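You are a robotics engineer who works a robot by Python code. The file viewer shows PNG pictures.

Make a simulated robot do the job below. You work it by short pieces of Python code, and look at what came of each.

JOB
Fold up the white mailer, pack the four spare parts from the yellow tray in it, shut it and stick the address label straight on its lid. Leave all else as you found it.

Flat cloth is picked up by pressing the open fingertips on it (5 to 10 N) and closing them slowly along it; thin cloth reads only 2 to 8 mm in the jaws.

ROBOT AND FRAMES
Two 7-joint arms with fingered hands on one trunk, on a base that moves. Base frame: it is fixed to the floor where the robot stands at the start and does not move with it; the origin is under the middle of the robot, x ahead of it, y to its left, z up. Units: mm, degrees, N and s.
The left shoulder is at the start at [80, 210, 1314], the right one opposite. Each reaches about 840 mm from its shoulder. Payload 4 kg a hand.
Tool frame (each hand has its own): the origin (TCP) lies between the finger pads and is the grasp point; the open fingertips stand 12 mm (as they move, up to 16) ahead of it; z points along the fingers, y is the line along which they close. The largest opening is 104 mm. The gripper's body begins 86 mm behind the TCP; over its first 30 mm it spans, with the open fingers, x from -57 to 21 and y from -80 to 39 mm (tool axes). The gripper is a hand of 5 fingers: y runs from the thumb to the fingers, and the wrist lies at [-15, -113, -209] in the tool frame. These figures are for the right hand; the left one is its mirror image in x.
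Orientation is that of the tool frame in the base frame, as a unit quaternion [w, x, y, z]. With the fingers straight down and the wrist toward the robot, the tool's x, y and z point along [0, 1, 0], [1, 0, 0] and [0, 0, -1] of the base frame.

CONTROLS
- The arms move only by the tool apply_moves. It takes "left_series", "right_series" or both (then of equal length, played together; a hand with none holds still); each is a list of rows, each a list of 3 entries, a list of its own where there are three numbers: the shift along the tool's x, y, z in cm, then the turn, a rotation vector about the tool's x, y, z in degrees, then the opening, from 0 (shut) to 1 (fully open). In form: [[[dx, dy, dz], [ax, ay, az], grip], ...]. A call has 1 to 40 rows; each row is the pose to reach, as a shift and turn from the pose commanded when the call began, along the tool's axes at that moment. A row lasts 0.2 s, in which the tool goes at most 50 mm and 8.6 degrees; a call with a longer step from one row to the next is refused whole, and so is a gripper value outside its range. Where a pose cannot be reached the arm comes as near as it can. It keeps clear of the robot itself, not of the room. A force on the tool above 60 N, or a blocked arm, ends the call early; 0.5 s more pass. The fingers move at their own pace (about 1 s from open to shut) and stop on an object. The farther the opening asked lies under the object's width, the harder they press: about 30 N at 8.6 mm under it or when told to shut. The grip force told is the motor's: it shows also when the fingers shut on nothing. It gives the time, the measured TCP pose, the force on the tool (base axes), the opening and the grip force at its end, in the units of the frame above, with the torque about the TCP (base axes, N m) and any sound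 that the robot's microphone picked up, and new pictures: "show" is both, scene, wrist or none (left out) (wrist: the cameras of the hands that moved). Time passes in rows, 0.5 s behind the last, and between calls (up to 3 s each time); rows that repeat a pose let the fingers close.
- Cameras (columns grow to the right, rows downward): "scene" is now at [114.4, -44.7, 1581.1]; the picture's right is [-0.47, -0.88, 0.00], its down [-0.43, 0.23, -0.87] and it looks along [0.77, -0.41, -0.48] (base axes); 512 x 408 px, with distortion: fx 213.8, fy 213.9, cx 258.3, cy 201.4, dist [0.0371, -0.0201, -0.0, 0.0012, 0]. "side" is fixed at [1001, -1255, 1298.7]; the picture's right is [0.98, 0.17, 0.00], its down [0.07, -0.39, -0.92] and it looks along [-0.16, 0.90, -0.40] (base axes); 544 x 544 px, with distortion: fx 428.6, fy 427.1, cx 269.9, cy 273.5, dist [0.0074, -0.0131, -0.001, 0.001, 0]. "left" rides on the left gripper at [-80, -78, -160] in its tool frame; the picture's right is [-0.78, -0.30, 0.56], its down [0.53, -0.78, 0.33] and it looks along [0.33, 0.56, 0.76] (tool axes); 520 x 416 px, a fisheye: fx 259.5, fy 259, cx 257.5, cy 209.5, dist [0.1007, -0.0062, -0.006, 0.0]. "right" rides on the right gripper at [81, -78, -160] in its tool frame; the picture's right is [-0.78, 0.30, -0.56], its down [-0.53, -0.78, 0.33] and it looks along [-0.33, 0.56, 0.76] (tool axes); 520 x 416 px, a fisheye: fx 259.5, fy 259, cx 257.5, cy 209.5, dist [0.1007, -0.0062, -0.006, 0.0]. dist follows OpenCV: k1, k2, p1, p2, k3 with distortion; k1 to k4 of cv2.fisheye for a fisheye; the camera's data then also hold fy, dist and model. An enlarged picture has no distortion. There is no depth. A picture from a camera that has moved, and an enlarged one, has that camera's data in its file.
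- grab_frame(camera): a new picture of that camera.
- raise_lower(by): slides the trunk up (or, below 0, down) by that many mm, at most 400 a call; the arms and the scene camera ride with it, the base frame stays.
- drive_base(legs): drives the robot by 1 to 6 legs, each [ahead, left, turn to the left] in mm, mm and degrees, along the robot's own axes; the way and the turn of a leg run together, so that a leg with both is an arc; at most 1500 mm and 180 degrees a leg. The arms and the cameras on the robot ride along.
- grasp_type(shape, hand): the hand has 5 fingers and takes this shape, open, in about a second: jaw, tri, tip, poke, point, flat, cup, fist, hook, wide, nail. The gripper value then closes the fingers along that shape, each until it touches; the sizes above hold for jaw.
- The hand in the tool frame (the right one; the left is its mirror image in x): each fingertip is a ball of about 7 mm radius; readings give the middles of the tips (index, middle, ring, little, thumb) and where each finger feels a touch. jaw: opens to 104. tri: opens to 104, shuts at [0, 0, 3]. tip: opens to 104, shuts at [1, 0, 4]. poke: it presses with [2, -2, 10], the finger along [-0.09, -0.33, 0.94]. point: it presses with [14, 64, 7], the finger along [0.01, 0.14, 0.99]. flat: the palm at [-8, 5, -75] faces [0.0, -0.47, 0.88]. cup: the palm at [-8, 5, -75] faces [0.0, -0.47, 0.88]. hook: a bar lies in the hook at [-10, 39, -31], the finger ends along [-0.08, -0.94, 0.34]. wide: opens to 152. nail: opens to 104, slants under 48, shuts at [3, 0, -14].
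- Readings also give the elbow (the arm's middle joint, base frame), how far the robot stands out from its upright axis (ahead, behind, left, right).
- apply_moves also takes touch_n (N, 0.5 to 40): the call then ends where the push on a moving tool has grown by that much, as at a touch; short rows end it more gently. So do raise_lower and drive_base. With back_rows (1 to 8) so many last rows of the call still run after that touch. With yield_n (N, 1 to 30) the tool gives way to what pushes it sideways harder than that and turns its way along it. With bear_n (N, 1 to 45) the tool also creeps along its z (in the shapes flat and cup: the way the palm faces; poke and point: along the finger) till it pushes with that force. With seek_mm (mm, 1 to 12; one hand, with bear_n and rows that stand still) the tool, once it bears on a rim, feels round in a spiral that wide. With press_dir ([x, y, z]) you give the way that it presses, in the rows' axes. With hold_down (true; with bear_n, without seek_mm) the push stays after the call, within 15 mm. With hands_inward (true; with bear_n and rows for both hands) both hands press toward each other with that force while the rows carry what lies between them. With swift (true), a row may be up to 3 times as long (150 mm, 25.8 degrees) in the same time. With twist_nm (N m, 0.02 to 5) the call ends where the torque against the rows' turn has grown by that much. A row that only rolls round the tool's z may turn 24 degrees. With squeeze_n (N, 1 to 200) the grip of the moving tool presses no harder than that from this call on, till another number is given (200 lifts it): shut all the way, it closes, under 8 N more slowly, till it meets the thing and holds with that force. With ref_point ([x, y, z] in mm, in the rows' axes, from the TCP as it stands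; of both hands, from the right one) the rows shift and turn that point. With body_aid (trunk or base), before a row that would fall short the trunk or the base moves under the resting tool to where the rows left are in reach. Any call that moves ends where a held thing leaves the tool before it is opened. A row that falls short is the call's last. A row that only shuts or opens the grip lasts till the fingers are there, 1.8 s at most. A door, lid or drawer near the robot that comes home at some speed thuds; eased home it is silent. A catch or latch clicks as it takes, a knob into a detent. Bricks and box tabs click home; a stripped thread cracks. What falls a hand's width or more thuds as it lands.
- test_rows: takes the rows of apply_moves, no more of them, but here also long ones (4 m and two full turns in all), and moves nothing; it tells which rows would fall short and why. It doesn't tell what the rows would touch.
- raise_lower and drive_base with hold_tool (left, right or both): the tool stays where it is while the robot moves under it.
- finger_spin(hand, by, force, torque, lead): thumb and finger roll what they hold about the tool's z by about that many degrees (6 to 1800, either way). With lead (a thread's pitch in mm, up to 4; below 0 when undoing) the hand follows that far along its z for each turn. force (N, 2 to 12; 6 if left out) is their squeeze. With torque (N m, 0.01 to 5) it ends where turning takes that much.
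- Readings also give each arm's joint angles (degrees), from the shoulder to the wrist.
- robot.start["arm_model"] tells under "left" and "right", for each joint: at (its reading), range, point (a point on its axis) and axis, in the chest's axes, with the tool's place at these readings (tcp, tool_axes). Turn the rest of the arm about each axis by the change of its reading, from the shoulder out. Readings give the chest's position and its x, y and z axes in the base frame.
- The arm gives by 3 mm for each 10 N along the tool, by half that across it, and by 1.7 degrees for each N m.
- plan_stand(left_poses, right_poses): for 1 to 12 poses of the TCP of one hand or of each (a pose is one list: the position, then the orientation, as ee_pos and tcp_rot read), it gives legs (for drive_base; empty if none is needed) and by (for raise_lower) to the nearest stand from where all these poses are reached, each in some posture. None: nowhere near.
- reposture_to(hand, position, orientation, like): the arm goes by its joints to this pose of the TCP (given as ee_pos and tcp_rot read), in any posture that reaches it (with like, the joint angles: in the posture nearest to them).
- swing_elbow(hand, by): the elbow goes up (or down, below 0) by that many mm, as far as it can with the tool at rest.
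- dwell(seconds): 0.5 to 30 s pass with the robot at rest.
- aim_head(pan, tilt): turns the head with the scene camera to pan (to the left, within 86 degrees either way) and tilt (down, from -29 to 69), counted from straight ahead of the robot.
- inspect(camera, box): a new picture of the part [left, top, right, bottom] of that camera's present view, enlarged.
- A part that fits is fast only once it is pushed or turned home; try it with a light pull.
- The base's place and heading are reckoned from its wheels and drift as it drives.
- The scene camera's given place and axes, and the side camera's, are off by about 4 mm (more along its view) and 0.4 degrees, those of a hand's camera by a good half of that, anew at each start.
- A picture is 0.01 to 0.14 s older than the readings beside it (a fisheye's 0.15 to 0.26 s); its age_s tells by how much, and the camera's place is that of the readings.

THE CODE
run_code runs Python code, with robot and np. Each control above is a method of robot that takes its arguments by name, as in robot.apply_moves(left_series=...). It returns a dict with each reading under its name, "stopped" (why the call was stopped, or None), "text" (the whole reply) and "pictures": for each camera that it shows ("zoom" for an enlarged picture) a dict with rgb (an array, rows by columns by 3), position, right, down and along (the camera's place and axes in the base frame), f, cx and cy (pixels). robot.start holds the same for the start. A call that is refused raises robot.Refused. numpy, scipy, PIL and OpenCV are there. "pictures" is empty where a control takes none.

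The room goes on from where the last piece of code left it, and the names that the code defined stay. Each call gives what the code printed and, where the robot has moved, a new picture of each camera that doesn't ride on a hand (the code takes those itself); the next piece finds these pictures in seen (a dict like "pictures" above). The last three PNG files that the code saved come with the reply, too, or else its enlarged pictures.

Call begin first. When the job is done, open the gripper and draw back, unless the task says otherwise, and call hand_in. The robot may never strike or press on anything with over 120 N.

Request:
begin()

```text
The code runs in /workdir/runs/start0.
t: 0.0
left_ee_pos: [490.8, -57.6, 1039.7]
left_tcp_rot: [-0.001, 0.707, 0.707, 0.0]
left_contact_force: [0.4, -0.5, 0.6]
left_ft_torque: [-0.01, -0.03, -0.04]
left_opening: 103.7
left_gripper_force: 0.0
left_shape: jaw
left_fingertips: [[-6.0, 58.2, 2.5], [11.0, 59.4, 3.7], [28.1, 59.6, 0.7], [43.3, 56.8, -19.0], [0.6, -59.6, 1.3]]
left_joint angles: [-35.1, 35.6, -7.8, 90.7, -19.7, -97.0, 35.0]
left_elbow: [212.7, 118.6, 1058.1]
right_ee_pos: [341.1, -357.2, 1065.4]
right_tcp_rot: [-0.002, 0.708, 0.707, 0.0]
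right_contact_force: [0.3, -0.7, 0.3]
right_ft_torque: [-0.03, 0.0, -0.02]
right_opening: 103.7
right_gripper_force: 0.0
right_shape: jaw
right_fingertips: [[6.6, 57.4, 3.2], [-10.2, 59.3, 4.1], [-28.2, 59.9, 0.8], [-42.6, 56.7, -18.5], [0.4, -59.3, 2.1]]
right_joint angles: [44.9, 15.4, 3.4, 129.4, 28.8, -115.2, -28.9]
right_elbow: [121.5, -252.9, 1019.6]
trunk travel left (down, up): [-689.0, 151.0]
robot x, y, heading: [3.0, -2.3, 0.1]
stands out: [566.0, 270.0, 299.0, 420.0]
chest position: [2.5, -1.5, 1313.9]
chest axes: [[1.0, 0.0, -0.002], [0.0, 1.0, 0.0011], [0.002, -0.0011, 1.0]]
head pan, tilt: [-27.9, 28.9]
at 0 s; pictures: scene, side
```

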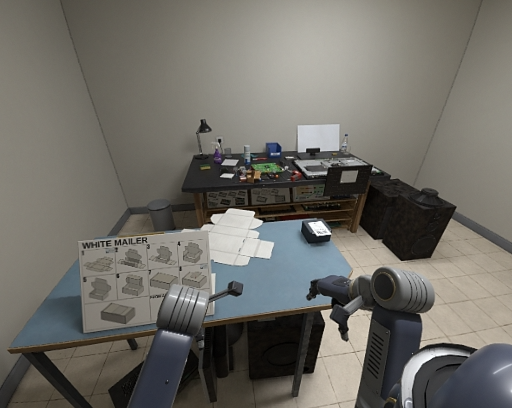

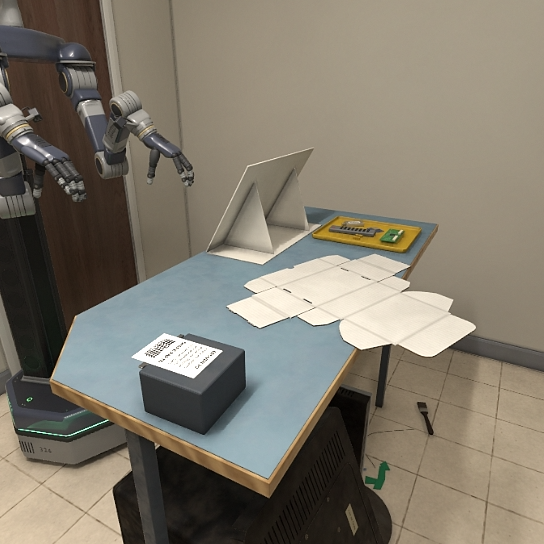

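```python
from PIL import Image
import cv2
def save(p,name):
    Image.fromarray(np.asarray(p['rgb'] if isinstance(p,dict) else p).astype(np.uint8)).save(name)
r=robot.inspect(camera='scene',box=[70,225,220,340]); save(r['pictures']['zoom'],'a.png'); print(r['text'])
r=robot.inspect(camera='side',box=[215,200,485,370]); save(r['pictures']['zoom'],'b.png')
print({k:v for k,v in r['pictures']['zoom'].items() if k!='rgb'}, r['pictures']['zoom']['rgb'].shape)
print(robot.start.keys()); print(robot.start['arm_model'])
```

```text
3.46 times; it has an f, cx and cy of its own
{'position': array([ 1001. , -1255. ,  1298.7]), 'right': array([0.985 , 0.1727, 0.    ]), 'down': array([ 0.0687, -0.3917, -0.9175]), 'along': array([-0.1585,  0.9037, -0.3977]), 'f': 864.9, 'cx': 110.8, 'cy': 248.5, 'age_s': 0.116} (544, 544, 3)
dict_keys(['stopped', 'text', 't', 'left_ee_pos', 'left_tcp_rot', 'left_contact_force', 'left_ft_torque', 'left_opening', 'left_gripper_force', 'left_shape', 'left_fingertips', 'left_joint angles', 'left_elbow', 'right_ee_pos', 'right_tcp_rot', 'right_contact_force', 'right_ft_torque', 'right_opening', 'right_gripper_force', 'right_shape', 'right_fingertips', 'right_joint angles', 'right_elbow', 'trunk travel left (down, up)', 'robot x, y, heading', 'stands out', 'chest position', 'chest axes', 'head pan, tilt', 'pictures', 'arm_model'])
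{'left': {'at': [-35.07, 35.62, -7.81, 90.74, -19.68, -97.04, 35.02], 'range': [[-107.0, 107.0], [-66.0, 124.0], [-147.0, 147.0], [2.0, 147.0], [-164.0, 164.0], [-115.0, 115.0], [-172.0, 172.0]], 'point': [[77.3, 211.5, 70.0], [77.4, 211.4, 0.0], [120.5, 181.2, -73.0], [209.3, 122.2, -255.0], [254.6, 74.5, -182.4], [371.7, -41.6, -62.2], [414.0, -41.7, -118.0]], 'axis': [[-0.002, 0.0011, 1.0], [-0.5746, -0.8184, -0.0003], [-0.4782, 0.3355, 0.8116], [-0.6595, -0.7475, -0.0796], [-0.5737, 0.569, -0.5891], [-0.4574, -0.8193, -0.3458], [-0.604, 0.0008, 0.797]], 'slides': [False, False, False, False, False, False, False], 'tcp': [485.7, -56.8, -271.1], 'tool_axes': [[0.0001, 1.0, -0.001], [1.0, -0.0001, 0.0027], [0.0027, -0.001, -1.0]]}, 'right': {'at': [44.86, 15.4, 3.35, 129.42, 28.79, -115.2, -28.9], 'range': [[-107.0, 107.0], [-66.0, 124.0], [-147.0, 147.0], [2.0, 147.0], [-164.0, 164.0], [-115.0, 115.0], [-172.0, 172.0]], 'point': [[77.3, -208.5, 70.5], [77.4, -208.6, 0.5], [94.5, -225.5, -86.2], [121.6, -250.7, -293.9], [146.5, -280.6, -203.9], [222.8, -369.6, -37.0], [265.0, -369.7, -92.8]], 'axis': [[0.002, -0.0011, -1.0], [-0.7054, -0.7088, -0.0006], [0.1901, -0.1884, -0.9635], [-0.7441, -0.6678, -0.0163], [0.374, -0.4366, 0.8182], [-0.3855, -0.8756, -0.291], [0.604, -0.0011, -0.797]], 'slides': [False, False, False, False, False, False, False], 'tcp': [336.8, -354.9, -245.9], 'tool_axes': [[0.0004, 1.0, -0.001], [1.0, -0.0004, 0.0028], [0.0028, -0.001, -1.0]]}}
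at 0 s; pictures: a.png, b.png
```

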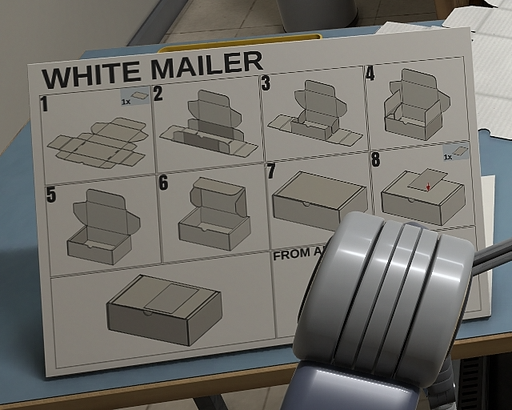

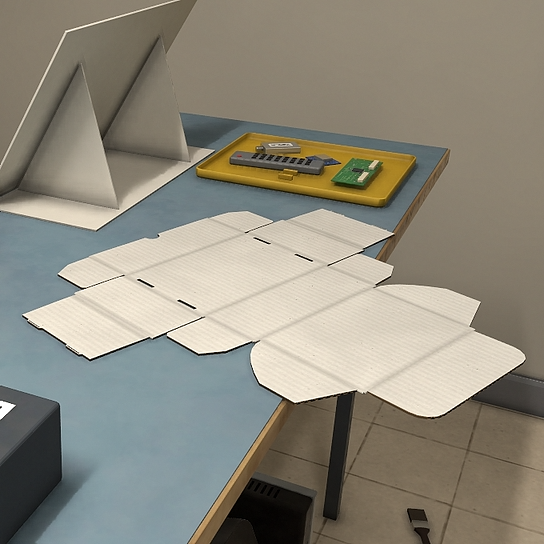

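```python
r=robot.inspect(camera='scene',box=[78,245,153,305]); save(r['pictures']['zoom'],'a.png')
r=robot.inspect(camera='scene',box=[140,238,215,298]); save(r['pictures']['zoom'],'b.png')
l=robot.grab_frame(camera='left')['pictures']['left']; rr=robot.grab_frame(camera='right')['pictures']['right']
save(np.hstack([l['rgb'],rr['rgb']]),'c.png'); print({k:v for k,v in l.items() if k!='rgb'})
print({k:v for k,v in robot.start['pictures']['scene'].items() if k!='rgb'})
```

```text
{'position': array([ 411.6, -141.2, 1200.6]), 'right': array([-0.2963, -0.7756, -0.5574]), 'down': array([-0.7771,  0.535 , -0.3315]), 'along': array([ 0.5554,  0.3349, -0.7612]), 'f': 259.5, 'cx': 257.5, 'cy': 209.5, 'fy': 259.0, 'dist': array([ 0.1007, -0.0062, -0.006 ,  0.    ]), 'model': 'fisheye', 'age_s': 0.183}
{'position': array([ 114.4,  -44.7, 1581.1]), 'right': array([-0.4672, -0.8842,  0.    ]), 'down': array([-0.4284,  0.2264, -0.8747]), 'along': array([ 0.7734, -0.4087, -0.4846]), 'f': 213.8, 'cx': 258.3, 'cy': 201.4, 'fy': 213.9, 'dist': array([ 0.0371, -0.0201, -0.    ,  0.0012,  0.    ]), 'model': 'radial', 'age_s': 0.105}
at 0 s; pictures: a.png, b.png, c.png
```

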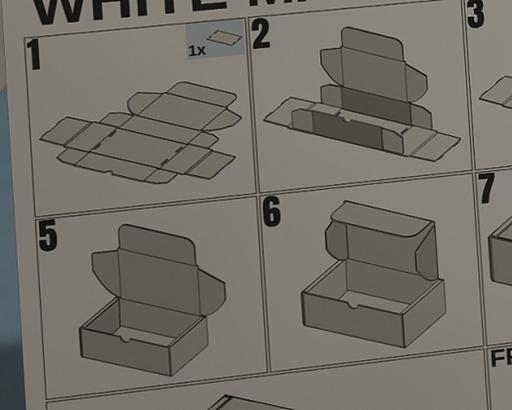

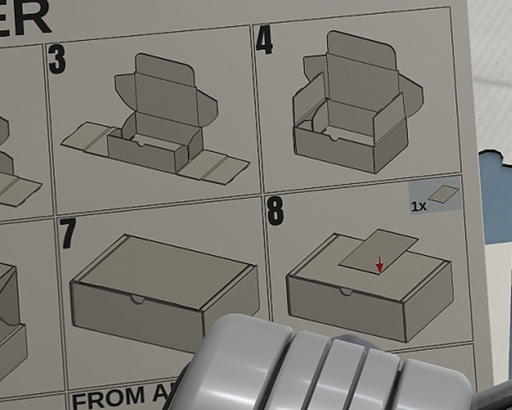

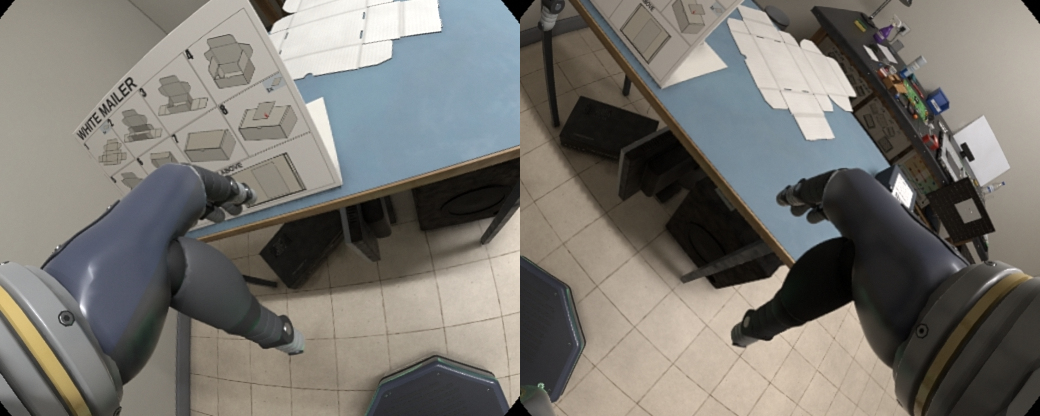

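```python
r=robot.inspect(camera='left',box=[190,90,350,220]); save(r['pictures']['zoom'],'a.png')
r=robot.inspect(camera='side',box=[300,200,440,270]); save(r['pictures']['zoom'],'b.png')
r=robot.inspect(camera='side',box=[115,315,255,440]); save(r['pictures']['zoom'],'c.png')
```

```text
at 0 s; pictures: a.png, b.png, c.png
```

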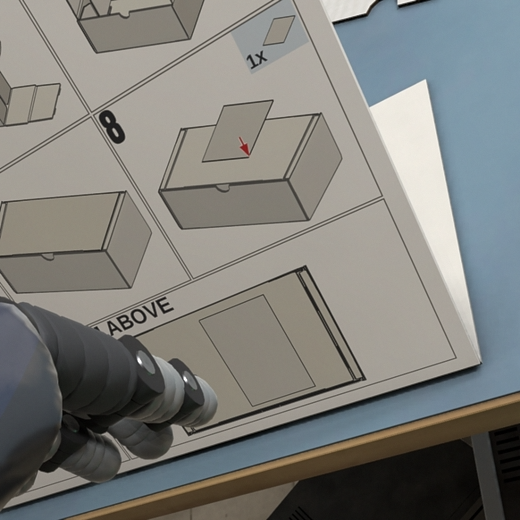

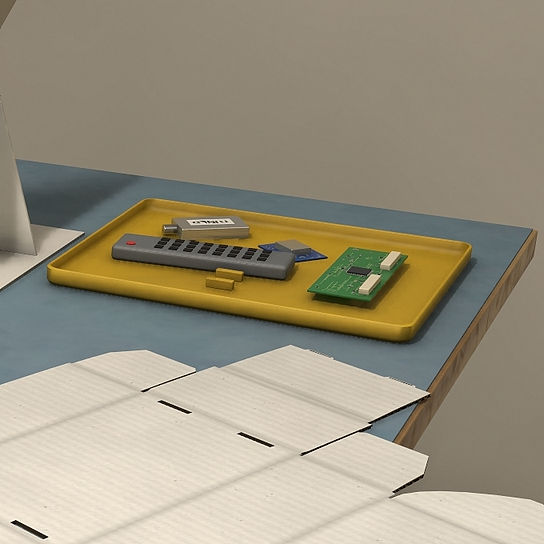

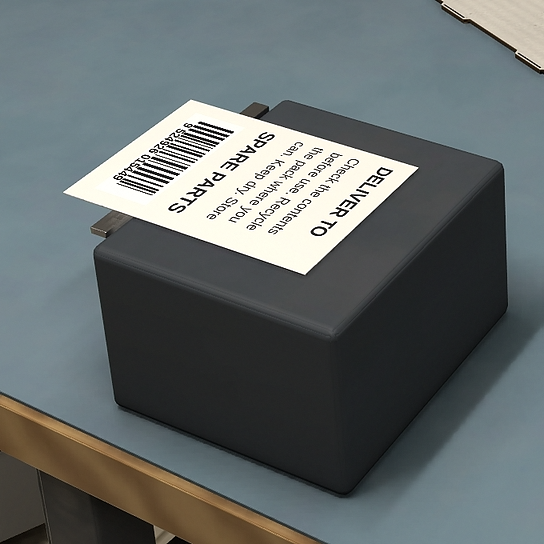

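```python
from scipy.spatial.transform import Rotation as Rot
from scipy.optimize import least_squares
np.set_printoptions(precision=1,suppress=True,linewidth=160)
def ray(p,uv):
    uv=np.array(uv,float).reshape(-1,1,2)
    K=np.array([[p['f'],0,p['cx']],[0,p.get('fy',p['f']),p['cy']],[0,0,1.]])
    m=p.get('model')
    if m=='fisheye': n=cv2.fisheye.undistortPoints(uv,K,np.array(p['dist'],float))
    elif m=='radial': n=cv2.undistortPoints(uv,K,np.array(p['dist'],float))
    else: n=cv2.undistortPoints(uv,K,None)
    n=n.reshape(-1,2)
    d=n[:,:1]*p['right']+n[:,1:]*p['down']+p['along']
    return d/np.linalg.norm(d,axis=1,keepdims=True)
def onz(p,uv,z):
    d=ray(p,uv); t=(z-p['position'][2])/d[:,2]
    o=p['position']+d*t[:,None]
    return o[0] if np.ndim(uv)==1 else o
def proj(p,X):
    X1=np.array(X,float).reshape(-1,3)-p['position']
    c=np.stack([X1@p['right'],X1@p['down'],X1@p['along']],1)
    K=np.array([[p['f'],0,p['cx']],[0,p.get('fy',p['f']),p['cy']],[0,0,1.]])
    m=p.get('model')
    if m=='fisheye':
        r=np.hypot(c[:,0],c[:,1]); th=np.arctan2(r,c[:,2]); k=p['dist']
        td=th*(1+k[0]*th**2+k[1]*th**4+k[2]*th**6+k[3]*th**8)
        s=td/np.maximum(r,1e-9)
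        uv=np.stack([K[0,0]*c[:,0]*s+K[0,2],K[1,1]*c[:,1]*s+K[1,2]],1)
    else:
        uv=cv2.projectPoints(c.reshape(-1,1,3),np.zeros(3),np.zeros(3),K,np.array(p['dist'],float) if m=='radial' else None)[0].reshape(-1,2)
    return uv[0] if np.ndim(X)==1 else uv
def tri(*obs):
    A=np.zeros((3,3));b=np.zeros(3);ds=[]
    for p,uv in obs:
        d=ray(p,uv)[0];M=np.eye(3)-np.outer(d,d);A+=M;b+=M@p['position'];ds.append((M,p['position']))
    X=np.linalg.solve(A,b)
    return X,[round(float(np.linalg.norm(M@(X-o))),1) for M,o in ds]
S0=robot.start['pictures']['scene'];D0=robot.start['pictures']['side']
r=robot.inspect(camera='scene',box=[190,195,360,300]); Z1=r['pictures']['zoom']; save(Z1,'a.png')
r=robot.inspect(camera='side',box=[215,230,485,370]); Z2=r['pictures']['zoom']; save(Z2,'b.png')
print(tri((S0,[353,269]),(D0,[51,379])))
print(tri((S0,[345,305]),(D0,[76,315])))
```

```text
(array([ 535.4, -741.1,  850.6]), [3.2, 3.2])
(array([ 438.6, -553.5,  858. ]), [23.9, 23.9])
at 0 s; pictures: a.png, b.png
```

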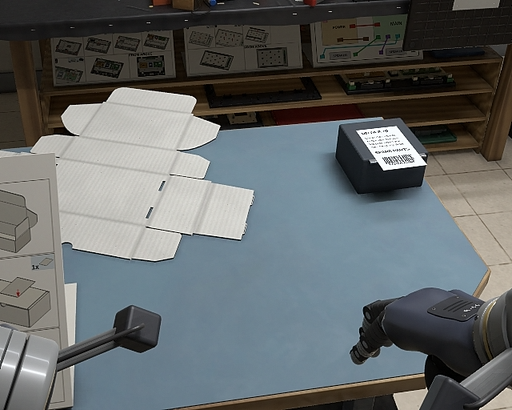

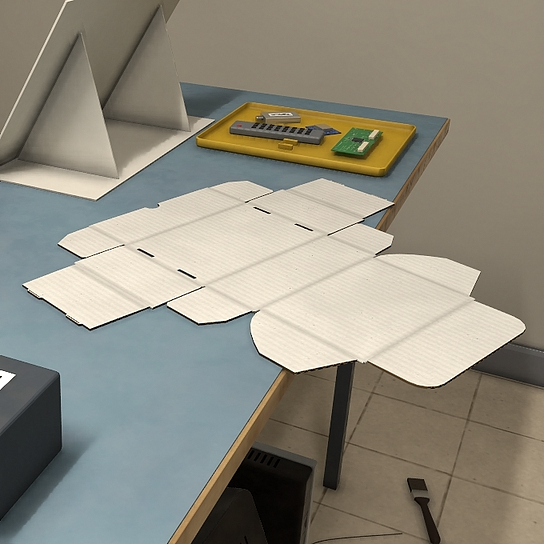

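```python
for a,b in [([241,240],[89,329]),([253,190],[22,285]),([174,258],[57,244]),([149,214],[145,253]),([163,186],[186,273])]:
    print(tri((Z1,a),(Z2,b)))
for a,b in [([241,240],[22,285]),([253,190],[89,329]),([220,127],[295,372])]:
    print('alt',tri((Z1,a),(Z2,b)))
def ortho(p,x0,x1,y0,y1,z,s=1.0):
    # image: up=+x, left=+y
    xs=np.arange(x1,x0,-1/s);ys=np.arange(y1,y0,-1/s)
    X,Y=np.meshgrid(xs,ys,indexing='ij')
    P=np.stack([X.ravel(),Y.ravel(),np.full(X.size,z)],1)
    uv=proj(p,P).reshape(len(xs),len(ys),2).astype(np.float32)
    return cv2.remap(np.ascontiguousarray(p['rgb']),uv[...,0],uv[...,1],cv2.INTER_CUBIC)
def grid(im,x0,x1,y0,y1,s,step=100):
    im=im.copy()
    for x in np.arange(np.ceil(x0/step)*step,x1,step):
        v=int((x1-x)*s);cv2.line(im,(0,v),(12,v),(255,0,0),1);cv2.putText(im,str(int(x)),(14,v+4),0,0.4,(255,0,0),1)
        for y in np.arange(np.ceil(y0/step)*step,y1,step):
            u=int((y1-y)*s);cv2.drawMarker(im,(u,v),(255,0,0),0,6,1)
    for y in np.arange(np.ceil(y0/step)*step,y1,step):
        u=int((y1-y)*s);cv2.putText(im,str(int(y)),(u-12,12),0,0.4,(255,0,0),1)
    return im
b=(350,1400,-900,600)
save(grid(ortho(D0,*b,850,0.7),*b,0.7),'a.png')
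save(grid(ortho(S0,*b,850,0.7),*b,0.7),'b.png')
```

```text
(array([ 821.2, -466.8,  805.7]), [20.4, 20.4])
(array([ 789.3, -498.8,  894.8]), [14.5, 14.5])
(array([ 772.1, -335.2,  853.5]), [2.0, 2.0])
(array([ 880.1, -341. ,  853. ]), [2.1, 2.1])
(array([ 932.7, -389.8,  855.2]), [2.8, 2.8])
alt (array([ 758. , -444.1,  853.1]), [2.2, 2.2])
alt (array([ 849.7, -523.1,  853.7]), [1.1, 1.1])
alt (array([1049. , -566.8,  852.5]), [3.3, 3.3])
at 0 s; pictures: a.png, b.png
```

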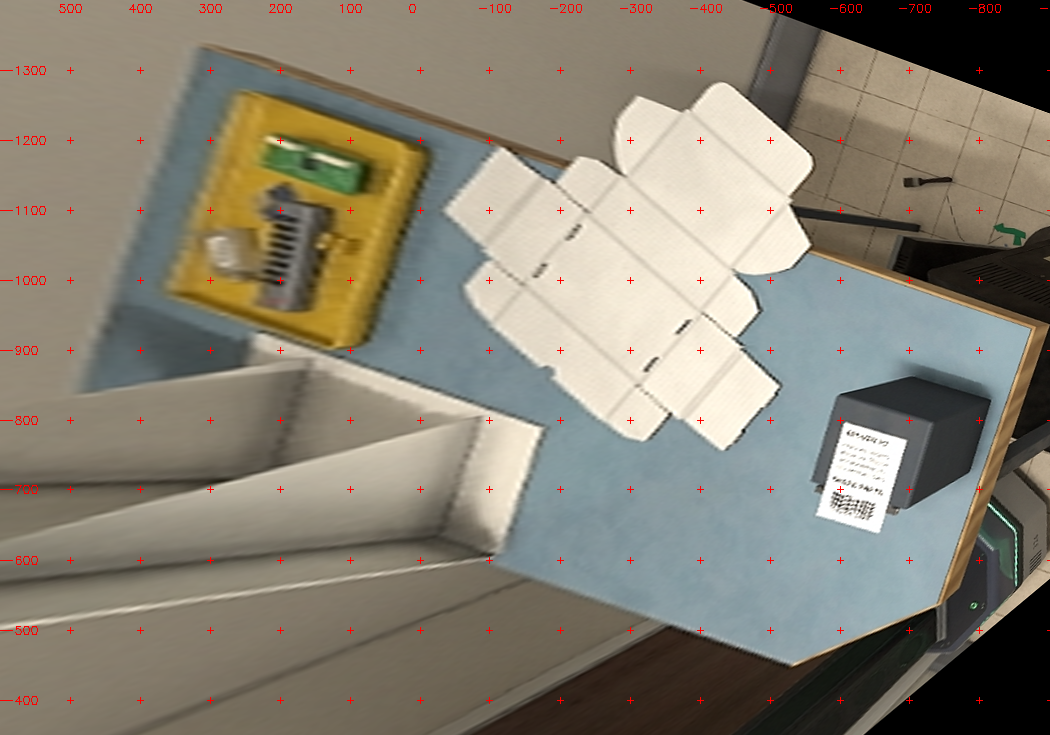

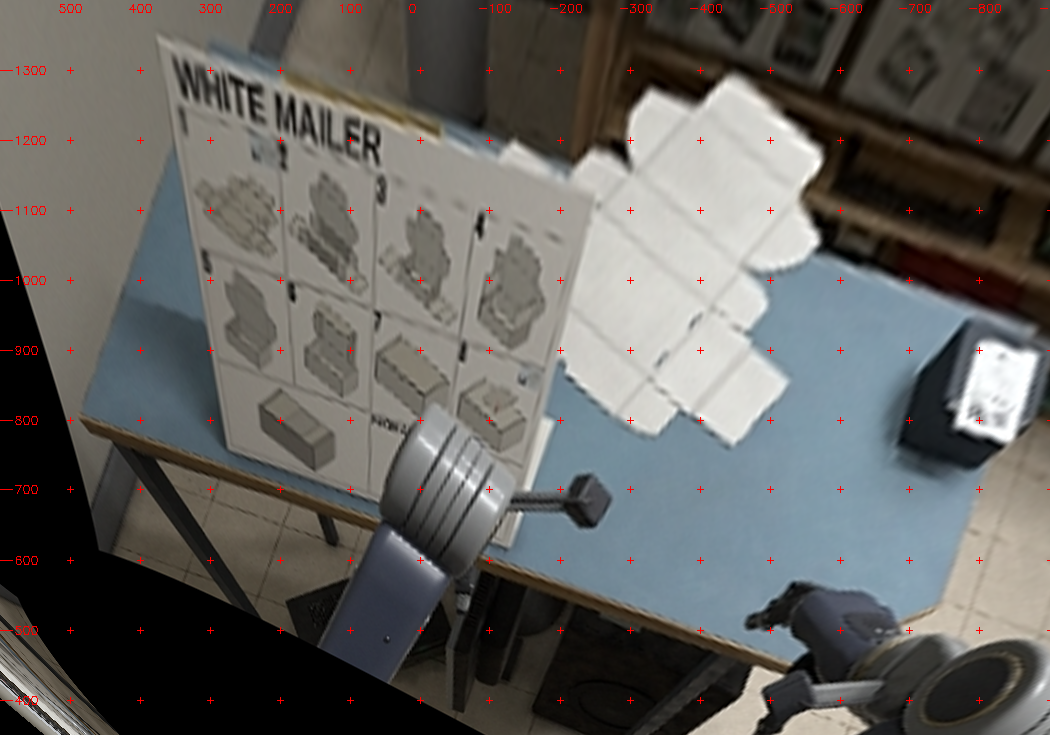

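```python
ST=dict(robot.start)
def upd(r):
    for k,v in r.items():
        if k not in('pictures','text'): ST[k]=v
    return r
ims=[]
for sh in ['jaw','poke','point','flat','hook','nail','tip','fist','wide','cup','tri']:
    r=upd(robot.grasp_type(shape=sh,hand='right'))
    print(sh,r['right_fingertips'],r['right_opening'])
    c=proj(D0,np.array(ST['right_ee_pos'])+[0,0,70])
    z=robot.inspect(camera='side',box=[int(max(c[0]-62,0)),int(c[1]-55),int(max(c[0]-62,0))+120,int(c[1]+65)])['pictures']['zoom']['rgb']
    z=cv2.resize(z,(340,340)); cv2.putText(z,sh,(220,25),0,0.8,(255,255,0),2); ims.append(z)
ims.append(ims[0]*0)
save(np.vstack([np.hstack(ims[i*4:i*4+4]) for i in range(3)]),'a.png')
r=upd(robot.grasp_type(shape='jaw',hand='right')); print(r['text'])
```

```text
jaw [[6.6, 57.4, 3.2], [-10.2, 59.3, 4.1], [-28.2, 59.9, 0.8], [-42.6, 56.7, -18.5], [0.4, -59.3, 2.1]] 103.7
poke [[1.8, 6.9, 4.7], [-8.7, -2.4, -44.6], [-25.2, -6.9, -52.5], [-38.6, -8.7, -56.2], [10.6, 1.1, -37.8]] 0.0
point [[14.1, 63.9, -1.6], [-9.7, -7.4, -51.5], [-24.1, -10.3, -59.4], [-38.4, -10.9, -61.1], [19.3, 33.0, -27.2]] 0.0
flat [[12.1, 92.6, -20.1], [-11.0, 101.5, -14.3], [-32.2, 91.5, -18.5], [-56.7, 65.9, -28.2], [41.1, 56.2, -47.0]] 96.1
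hook [[7.5, 33.8, -15.7], [-10.6, 38.6, -10.2], [-28.8, 36.0, -14.4], [-47.9, 27.0, -28.1], [48.6, 50.2, -43.1]] 40.0
nail [[1.4, 56.8, 3.7], [-9.5, -3.6, -45.4], [-25.5, -5.4, -49.9], [-37.2, -8.1, -57.6], [7.8, -54.1, 3.0]] 96.6
tip [[1.4, 56.8, 3.7], [-8.3, -4.8, -46.7], [-24.2, -7.1, -55.1], [-36.2, -8.7, -61.4], [0.5, -60.0, 1.1]] 96.4
fist [[5.6, -6.2, -54.0], [-9.9, -7.2, -51.8], [-24.8, -11.0, -56.4], [-38.8, -11.3, -61.4], [20.6, 22.0, -19.2]] 0.5
wide [[6.7, 80.6, -12.8], [-10.4, 79.6, -10.3], [-28.9, 76.2, -11.3], [-46.2, 70.2, -28.8], [2.0, -80.4, -11.7]] 126.6
cup [[18.3, 97.9, -28.3], [-9.2, 108.7, -22.3], [-38.5, 100.1, -26.6], [-60.4, 76.5, -38.0], [60.2, 33.7, -32.7]] 56.9
tri [[8.5, 56.0, 4.4], [-9.5, 61.0, 5.2], [-25.0, -6.8, -50.3], [-36.8, -7.7, -57.3], [3.9, -58.0, 2.8]] 99.7
t: 13.5
left_ee_pos: [490.6, -58.0, 1039.9]
left_tcp_rot: [-0.001, 0.707, 0.707, 0.0]
left_contact_force: [0.7, -0.7, 0.2]
left_ft_torque: [0.0, -0.01, -0.03]
left_opening: 103.7
left_gripper_force: 0.0
left_shape: jaw
left_fingertips: [[-6.0, 58.2, 2.5], [11.0, 59.4, 3.7], [28.1, 59.6, 0.7], [43.3, 56.8, -19.0], [0.6, -59.6, 1.3]]
left_joint angles: [-35.1, 35.7, -7.8, 90.6, -19.7, -97.2, 35.0]
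left_elbow: [212.5, 121.0, 1059.6]
right_ee_pos: [341.3, -356.9, 1065.4]
right_tcp_rot: [-0.002, 0.708, 0.707, 0.0]
right_contact_force: [0.4, 0.4, -0.2]
right_ft_torque: [0.01, -0.02, 0.01]
right_opening: 102.7
right_gripper_force: 0.0
right_shape: jaw
right_fingertips: [[5.6, 53.9, 4.3], [-10.5, 59.6, 4.0], [-26.7, 49.7, 2.3], [-42.6, 48.3, -15.1], [0.1, -58.9, 2.1]]
right_joint angles: [44.8, 15.5, 3.3, 129.4, 28.8, -115.3, -28.8]
right_elbow: [121.5, -252.9, 1019.6]
trunk travel left (down, up): [-689.0, 151.0]
robot x, y, heading: [3.0, -2.3, 0.1]
stands out: [566.0, 270.0, 299.0, 420.0]
chest position: [2.5, -1.5, 1313.9]
chest axes: [[1.0, 0.0, -0.002], [0.0, 1.0, 0.0011], [0.002, -0.0011, 1.0]]
head pan, tilt: [-27.9, 28.9]
at 14 s; pictures: scene, side, a.png
```

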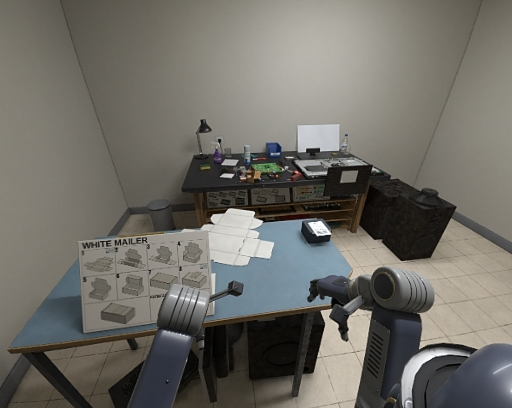

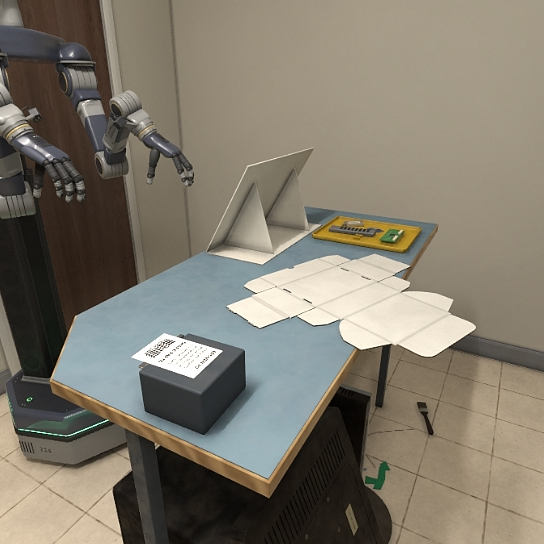

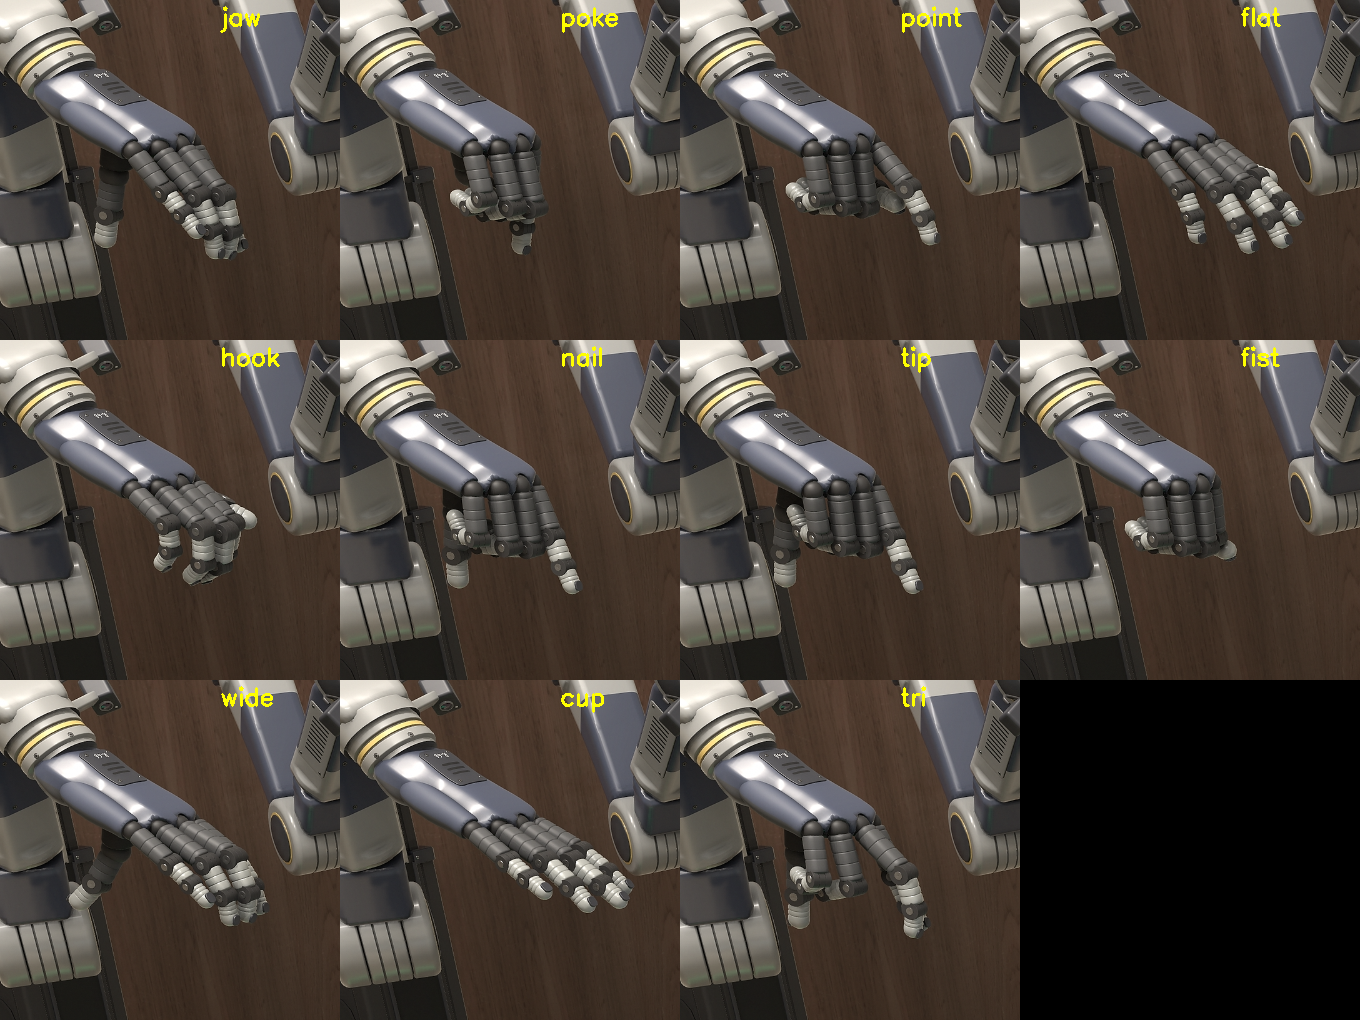

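```python
TH=np.radians(-19.2)
def Rz(a): return Rot.from_euler('z',a,degrees=True).as_matrix()
def Rx(a): return Rot.from_euler('x',a,degrees=True).as_matrix()
def Ry(a): return Rot.from_euler('y',a,degrees=True).as_matrix()
RW=Rz(np.degrees(TH))   # W->base
def toW(x): return np.array(x,float)@RW
def toB(x): return np.array(x,float)@RW.T
def camW(p):
    q=dict(p)
    for k in('position','right','down','along'): q[k]=toW(p[k])
    return q
def q2R(q): return Rot.from_quat([q[1],q[2],q[3],q[0]]).as_matrix()
def R2q(R):
    q=Rot.from_matrix(R).as_quat(); return [float(q[3]),float(q[0]),float(q[1]),float(q[2])]
def pose(h): return toW(ST[h+'_ee_pos']), RW.T@q2R(ST[h+'_tcp_rot'])
def tips(h):
    p,R=pose(h); return p+np.array(ST[h+'_fingertips'])@R.T
S0w=camW(S0);D0w=camW(D0)
for n,uv in dict(leg=[296,399],boxl=[250,378],boxr=[315,370],leg2=[213,400],thing=[232,371],b3=[120,408]).items(): print(n,onz(S0w,uv,0))
for uv in [[8,349],[345,305],[353,269]]: print(onz(S0w,uv,850))
for uv in [[76,315],[51,379],[268,484],[438,224],[205,251]]: print('side',onz(D0w,uv,850))
r=robot.inspect(camera='scene',box=[100,290,360,408]); save(r['pictures']['zoom'],'a.png')
r=robot.inspect(camera='side',box=[0,330,200,530]); save(r['pictures']['zoom'],'b.png')
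```

```text
leg [ 622.2 -296.1    0. ]
boxl [759.2 -49.3   0. ]
boxr [ 740.3 -456.3    0. ]
leg2 [687.9 170.4   0. ]
thing [811.8  57.5   0. ]
b3 [727.  680.1   0. ]
[598.9 721.4 850. ]
[ 588.6 -403.1  850. ]
[ 748.5 -527.2  850. ]
side [ 599.5 -352.1  850. ]
side [ 750.8 -521.1  850. ]
side [1170.4 -524.6  850. ]
side [1162.   731.4  850. ]
side [601.2 101.8 850. ]
at 14 s; pictures: a.png, b.png
```

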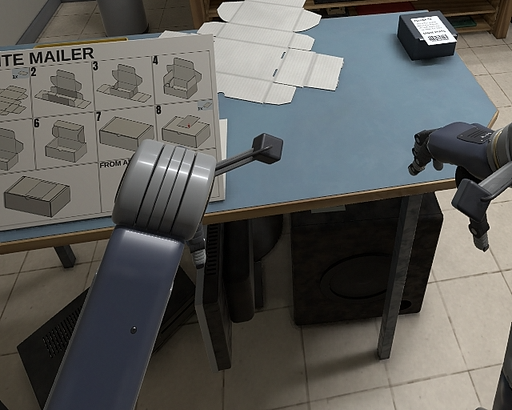

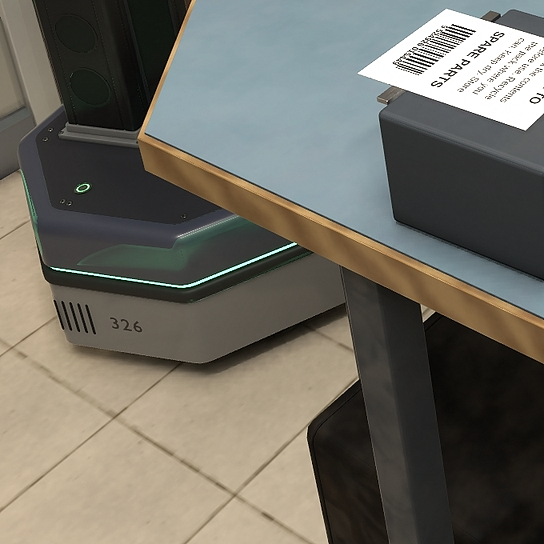

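```python
GR={'left':1.0,'right':1.0}
def interp(h,wps,step,dstep,start=None):
    p,R=start if start else pose(h); g=GR[h]; out=[]
    for w in wps:
        p1=np.array(w[0],float) if w[0] is not None else p; R1=w[1] if len(w)>1 and w[1] is not None else R; g1=w[2] if len(w)>2 and w[2] is not None else g
        rv=Rot.from_matrix(R.T@R1).as_rotvec()
        n=max(1,int(np.ceil(max(np.linalg.norm(p1-p)/step,np.degrees(np.linalg.norm(rv))/dstep))))
        if len(w)>3: n=max(n,w[3])
        for i in range(1,n+1):
            t=i/n; out.append((p+(p1-p)*t,R@Rot.from_rotvec(rv*t).as_matrix(),g+(g1-g)*t))
        p,R,g=p1,R1,g1
    return out
def rows(base,seq):
    p0,R0=base
    return [[[float(x) for x in (R0.T@(p-p0))/10],[float(x) for x in np.degrees(Rot.from_matrix(R0.T@R).as_rotvec())],float(np.clip(g,0,1))] for p,R,g in seq]
def rep(h):
    p,R=pose(h); f=toW(ST[h+'_contact_force'])
    s=f"{h[0].upper()} p={p} z={np.round(R[:,2],2).tolist()} y={np.round(R[:,1],2).tolist()} F={f} op={ST[h+'_opening']} gf={ST[h+'_gripper_force']} elb={toW(ST[h+'_elbow'])} q={[round(a) for a in ST[h+'_joint angles']]}"
    return s
KNOWN=set(robot.start.keys())
def extra(r):
    ex={k:v for k,v in r.items() if k not in KNOWN and v not in (None,[],'')}
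    return ex
def mv(L=None,R=None,step=30,dstep=7,quiet=False,**kw):
    seqs={}
    if L is not None: seqs['left']=interp('left',L,step,dstep)
    if R is not None: seqs['right']=interp('right',R,step,dstep)
    n=max(len(s) for s in seqs.values())
    for h in seqs: seqs[h]=seqs[h]+[seqs[h][-1]]*(n-len(seqs[h]))
    base={h:pose(h) for h in seqs}
    i=0
    while i<n:
        a={h+'_series':rows(base[h],seqs[h][i:i+40]) for h in seqs}
        r=upd(robot.apply_moves(**a,**kw))
        for h in seqs:
            e=seqs[h][min(i+40,n)-1]; base[h]=(e[0],e[1]); GR[h]=e[2]
        i+=40
        ex=extra(r)
        if ex and not quiet: print('  ex',ex)
        if r['stopped']: print('  STOPPED',r['stopped']); break
    for h in seqs:
        p,Rm=pose(h); e=seqs[h][-1]
        err=np.linalg.norm(p-e[0]); ea=np.degrees(np.linalg.norm(Rot.from_matrix(Rm.T@e[1]).as_rotvec()))
        if not quiet or (err>4 and not r['stopped']): print(rep(h),f'err={err:.1f}/{ea:.1f}')
    return r
def shape(h,s):
    r=upd(robot.grasp_type(shape=s,hand=h)); GR[h]=1.0; return r
def cam(c):
    return camW(robot.grab_frame(camera=c)['pictures'][c])
def zoom(c,box):
    return camW(robot.inspect(camera=c,box=[int(round(b)) for b in box])['pictures']['zoom'])
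def zoomat(c,X,half):
    p=cam(c); uv=proj(p,X); H,Wd=p['rgb'].shape[:2]; hx=half; hy=half*H/Wd
    u=np.clip(uv[0],hx,Wd-hx); v=np.clip(uv[1],hy,H-hy)
    return zoom(c,[u-hx,v-hy,u+hx,v+hy])
r=upd(robot.drive_base(legs=[[0,0,-19.3],[285,-150,0]])); print(r['stopped'],r['robot x, y, heading'],toW(r['robot x, y, heading'][:2]+[0]),extra(r))
r=upd(robot.aim_head(pan=8,tilt=48))
print(rep('left'));print(rep('right'))
```

```text
None [218.0, -233.5, -19.4] [ 282.7 -148.8    0. ] {}
L p=[ 774.1 -208.1 1038.2] z=[-0.0, 0.0, -1.0] y=[1.0, -0.0, -0.0] F=[-0.4 -0.4  0.4] op=103.7 gf=0.0 elb=[ 496.6  -28.3 1058.8] q=[-35, 36, -8, 91, -20, -97, 35]
R p=[ 625.8 -505.6 1064.9] z=[-0.0, 0.0, -1.0] y=[1.0, -0.0, -0.0] F=[-0.7  0.6  0. ] op=102.7 gf=0.1 elb=[ 405.5 -396.6 1020.5] q=[45, 16, 3, 129, 29, -115, -29]
at 19 s; pictures: scene, side
```

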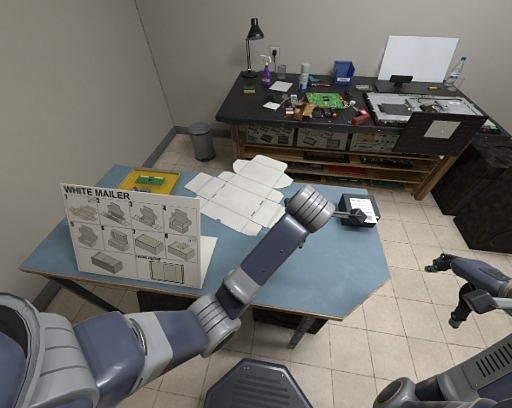

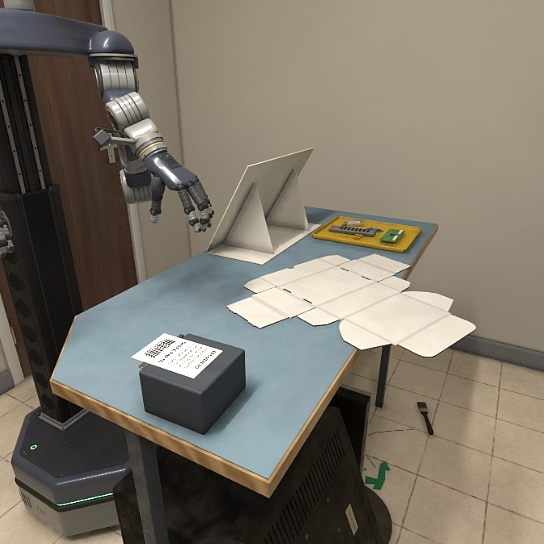

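```python
AM=robot.start['arm_model']
def chest():
    return toW(ST['chest position']), RW.T@np.array(ST['chest axes']).T
def fk(h,q,ch=None):
    m=AM[h]; Rr=np.eye(3); t=np.zeros(3); pts=[]
    for i in range(7):
        a=np.array(m['axis'][i]); a/=np.linalg.norm(a); c=np.array(m['point'][i])
        pts.append(Rr@c+t)
        Ri=Rot.from_rotvec(a*np.radians(q[i]-m['at'][i])).as_matrix()
        t=t+Rr@(c-Ri@c); Rr=Rr@Ri
    p=Rr@np.array(m['tcp'])+t; Rt=Rr@np.array(m['tool_axes']).T
    cp,cR=ch if ch else chest()
    return cp+cR@p, cR@Rt, np.array(pts)@cR.T+cp
def ik(h,p,R,q0=None,ch=None,tries=1,w=0.02):
    lo,hi=np.array(AM[h]['range']).T; best=None
    q00=np.array(ST[h+'_joint angles'] if q0 is None else q0,float)
    for k in range(tries):
        qs=np.clip(q00 if k==0 else q00+np.random.randn(7)*40,lo+3.1,hi-3.1)
        def f(q):
            a,b,_=fk(h,q,ch); return np.r_[a-p,Rot.from_matrix(b.T@R).as_rotvec()*200,w*(q-q00)]
        s=least_squares(f,qs,bounds=(lo+3,hi-3),max_nfev=60)
        e=np.linalg.norm(s.fun[:6])
        if best is None or s.cost<best[2]: best=(s.x,e,s.cost)
    return best[0],best[1]
for h in('left','right'):
    a,b,pts=fk(h,ST[h+'_joint angles']); print(a,pose(h)[0],pts[3],pts[5])
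RD=np.array([[0,1,0],[1,0,0],[0,0,-1.]]).T
def ori(yaw=0,pitch=0,roll=0):
    # fingers down, +y toward heading yaw; pitch>0 swings tool z forward (toward heading); roll about heading
    return Rz(yaw)@Rx(roll)@Ry(-pitch)@RD
def test(L=None,R=None,step=40,dstep=8):
    a={}
    for h,w in(('left',L),('right',R)):
        if w is not None: a[h+'_series']=rows(pose(h),interp(h,w,4000,170))
    r=robot.test_rows(**a); print(r['text'])
test(L=[([640,-30,1120],ori(-10,25))])
mv(L=[([640,-30,1120],ori(-10,25))])
r=upd(robot.aim_head(pan=12,tilt=48))
Z1=zoomat('scene',[1080,30,853],75); save(Z1,'a.png')
```

```text
[ 771.9 -205.6 1042.4] [ 774.1 -208.1 1038.2] [ 496.2  -26.  1059.1] [ 658.3 -190.4 1251.5]
[ 622.  -503.5 1067.5] [ 625.8 -505.6 1064.9] [ 407.5 -398.7 1019.8] [ 508.4 -518.1 1276.6]
left hand would fall short: row 1 (row 1: the arm would meet the robot's body; short by 36.0 mm and 4.0 degrees; the last pose is in reach with the trunk moved by 100.0 mm; with body_aid the robot looks for a place from which the rows are in reach)
left fingertips at the last pose, as now bent (base frame): [[638.0, -268.0, 1144.0], [648.0, -254.0, 1144.0], [655.0, -239.0, 1148.0], [653.0, -221.0, 1164.0], [548.0, -211.0, 1095.0]]
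  ex {'left hand out of reach, approached as far as the arm can': "row 7 (row 7: the arm would meet the robot's body; short by 5.0 mm and 1.0 degrees)", "left joints allow a turn about the tool's z of": [0.0, -50.0]}
L p=[ 656.9  -54.7 1109.6] z=[0.36, -0.06, -0.93] y=[0.92, -0.14, 0.36] F=[ 0.3  0.4 -0.2] op=103.7 gf=0.0 elb=[ 330.9   80.7 1017. ] q=[-25, -3, -8, 145, -21, -86, 15] err=31.7/4.0
at 22 s; pictures: scene, side, a.png
```

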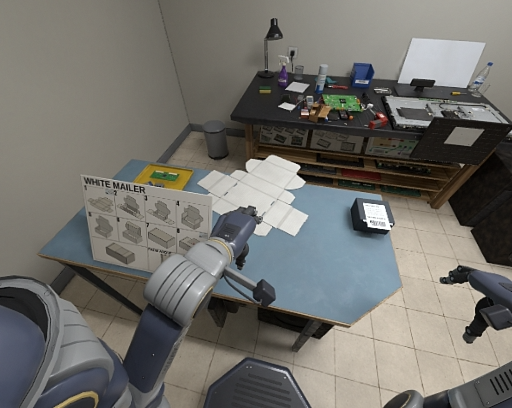

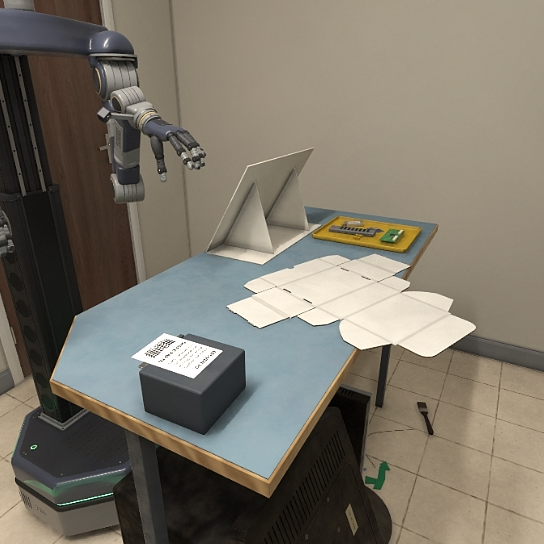

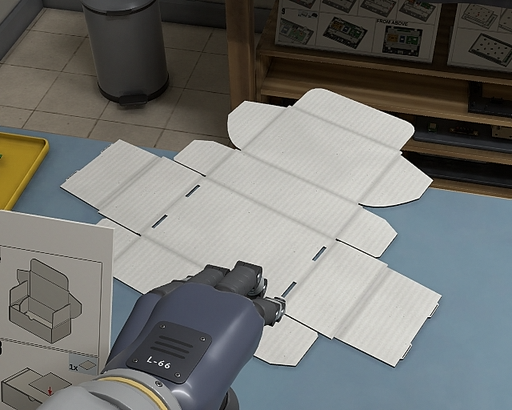

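```python
mv(L=[([640,-40,960],ori(-15,10))])
Z1=zoomat('scene',[1080,30,853],75)
b=(800,1400,-280,340)
save(grid(ortho(Z1,*b,853,1.6),*b,1.6,50),'a.png')
Z2=zoom('side',[215,220,485,400])
save(grid(ortho(Z2,*b,853,1.6),*b,1.6,50),'b.png')
print(Z1['position'])
```

```text
ex {"left joints allow a turn about the tool's z of": [90.0, -70.0]}
L p=[640.3 -40.  958.8] z=[0.17, -0.05, -0.98] y=[0.95, -0.25, 0.18] F=[-0.1 -0.8  0.8] op=103.7 gf=0.0 elb=[ 234.7  112.  1047.8] q=[-21, -24, 1, 129, -5, -58, 7] err=1.2/0.3
[ 394.2 -131.5 1552.2]
at 25 s; pictures: scene, side, a.png, b.png
```

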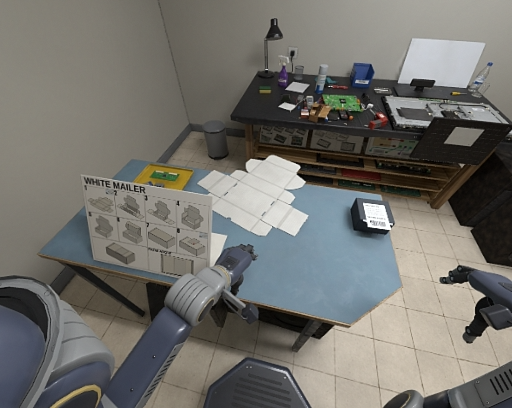

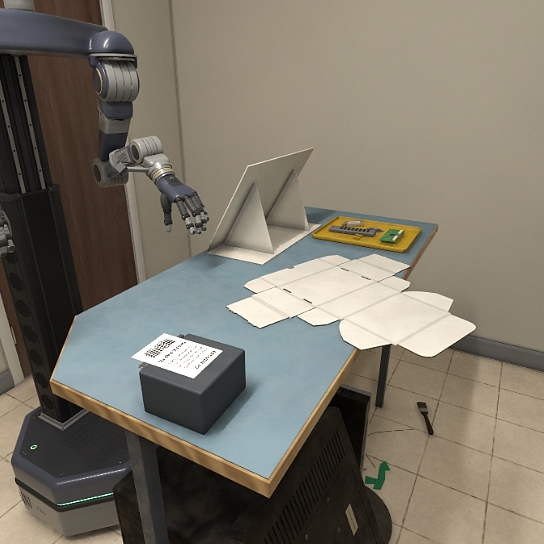

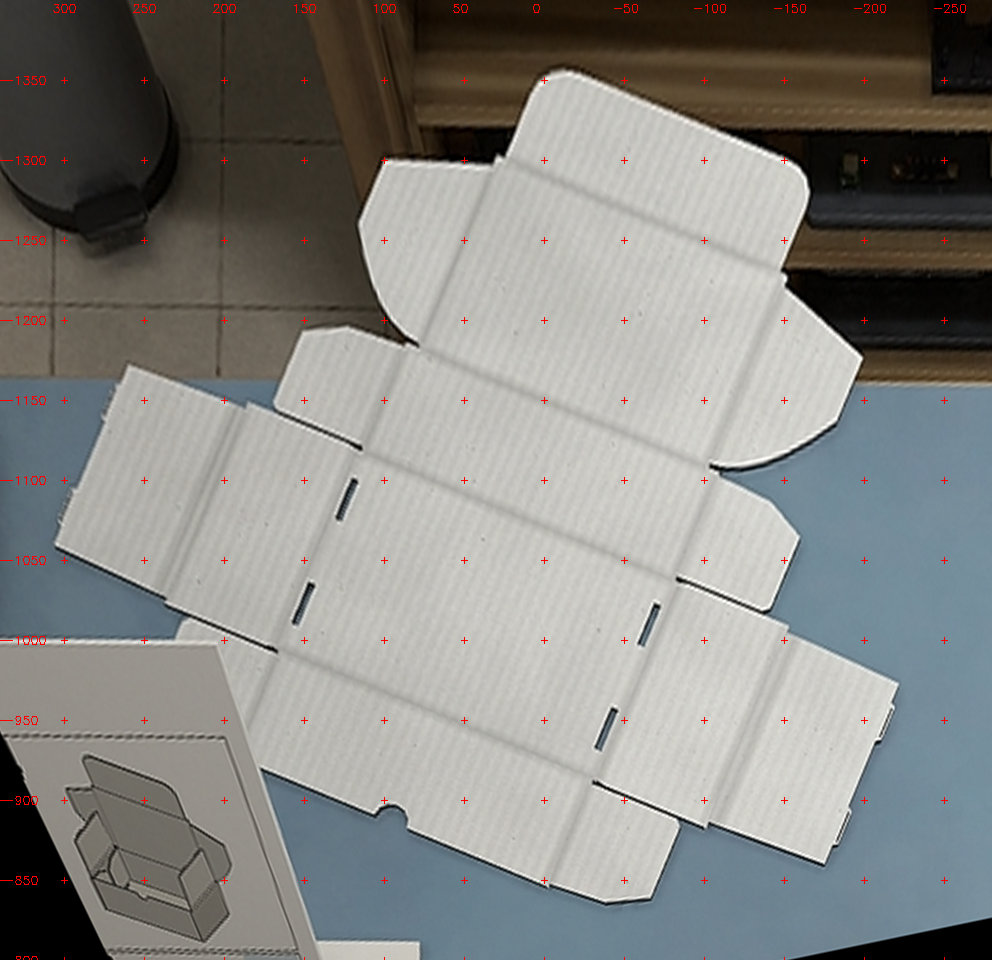

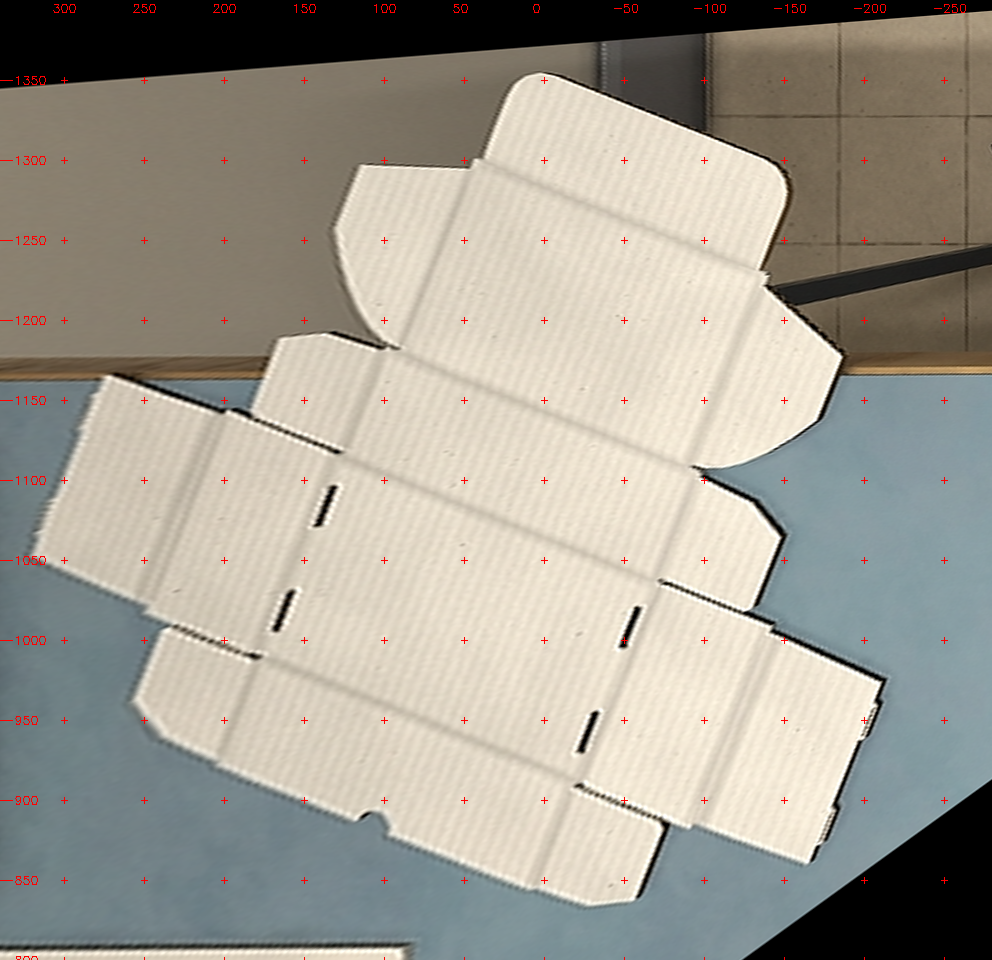

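```python
Z3=zoomat('scene',[980,-440,900],36); save(Z3,'a.png')
Z4=zoomat('scene',[740,280,950],90); save(Z4,'b.png')
Z5=zoom('side',[115,315,255,455]); save(Z5,'c.png')
SC1=cam('scene')
```

```text
at 25 s; pictures: a.png, b.png, c.png
```

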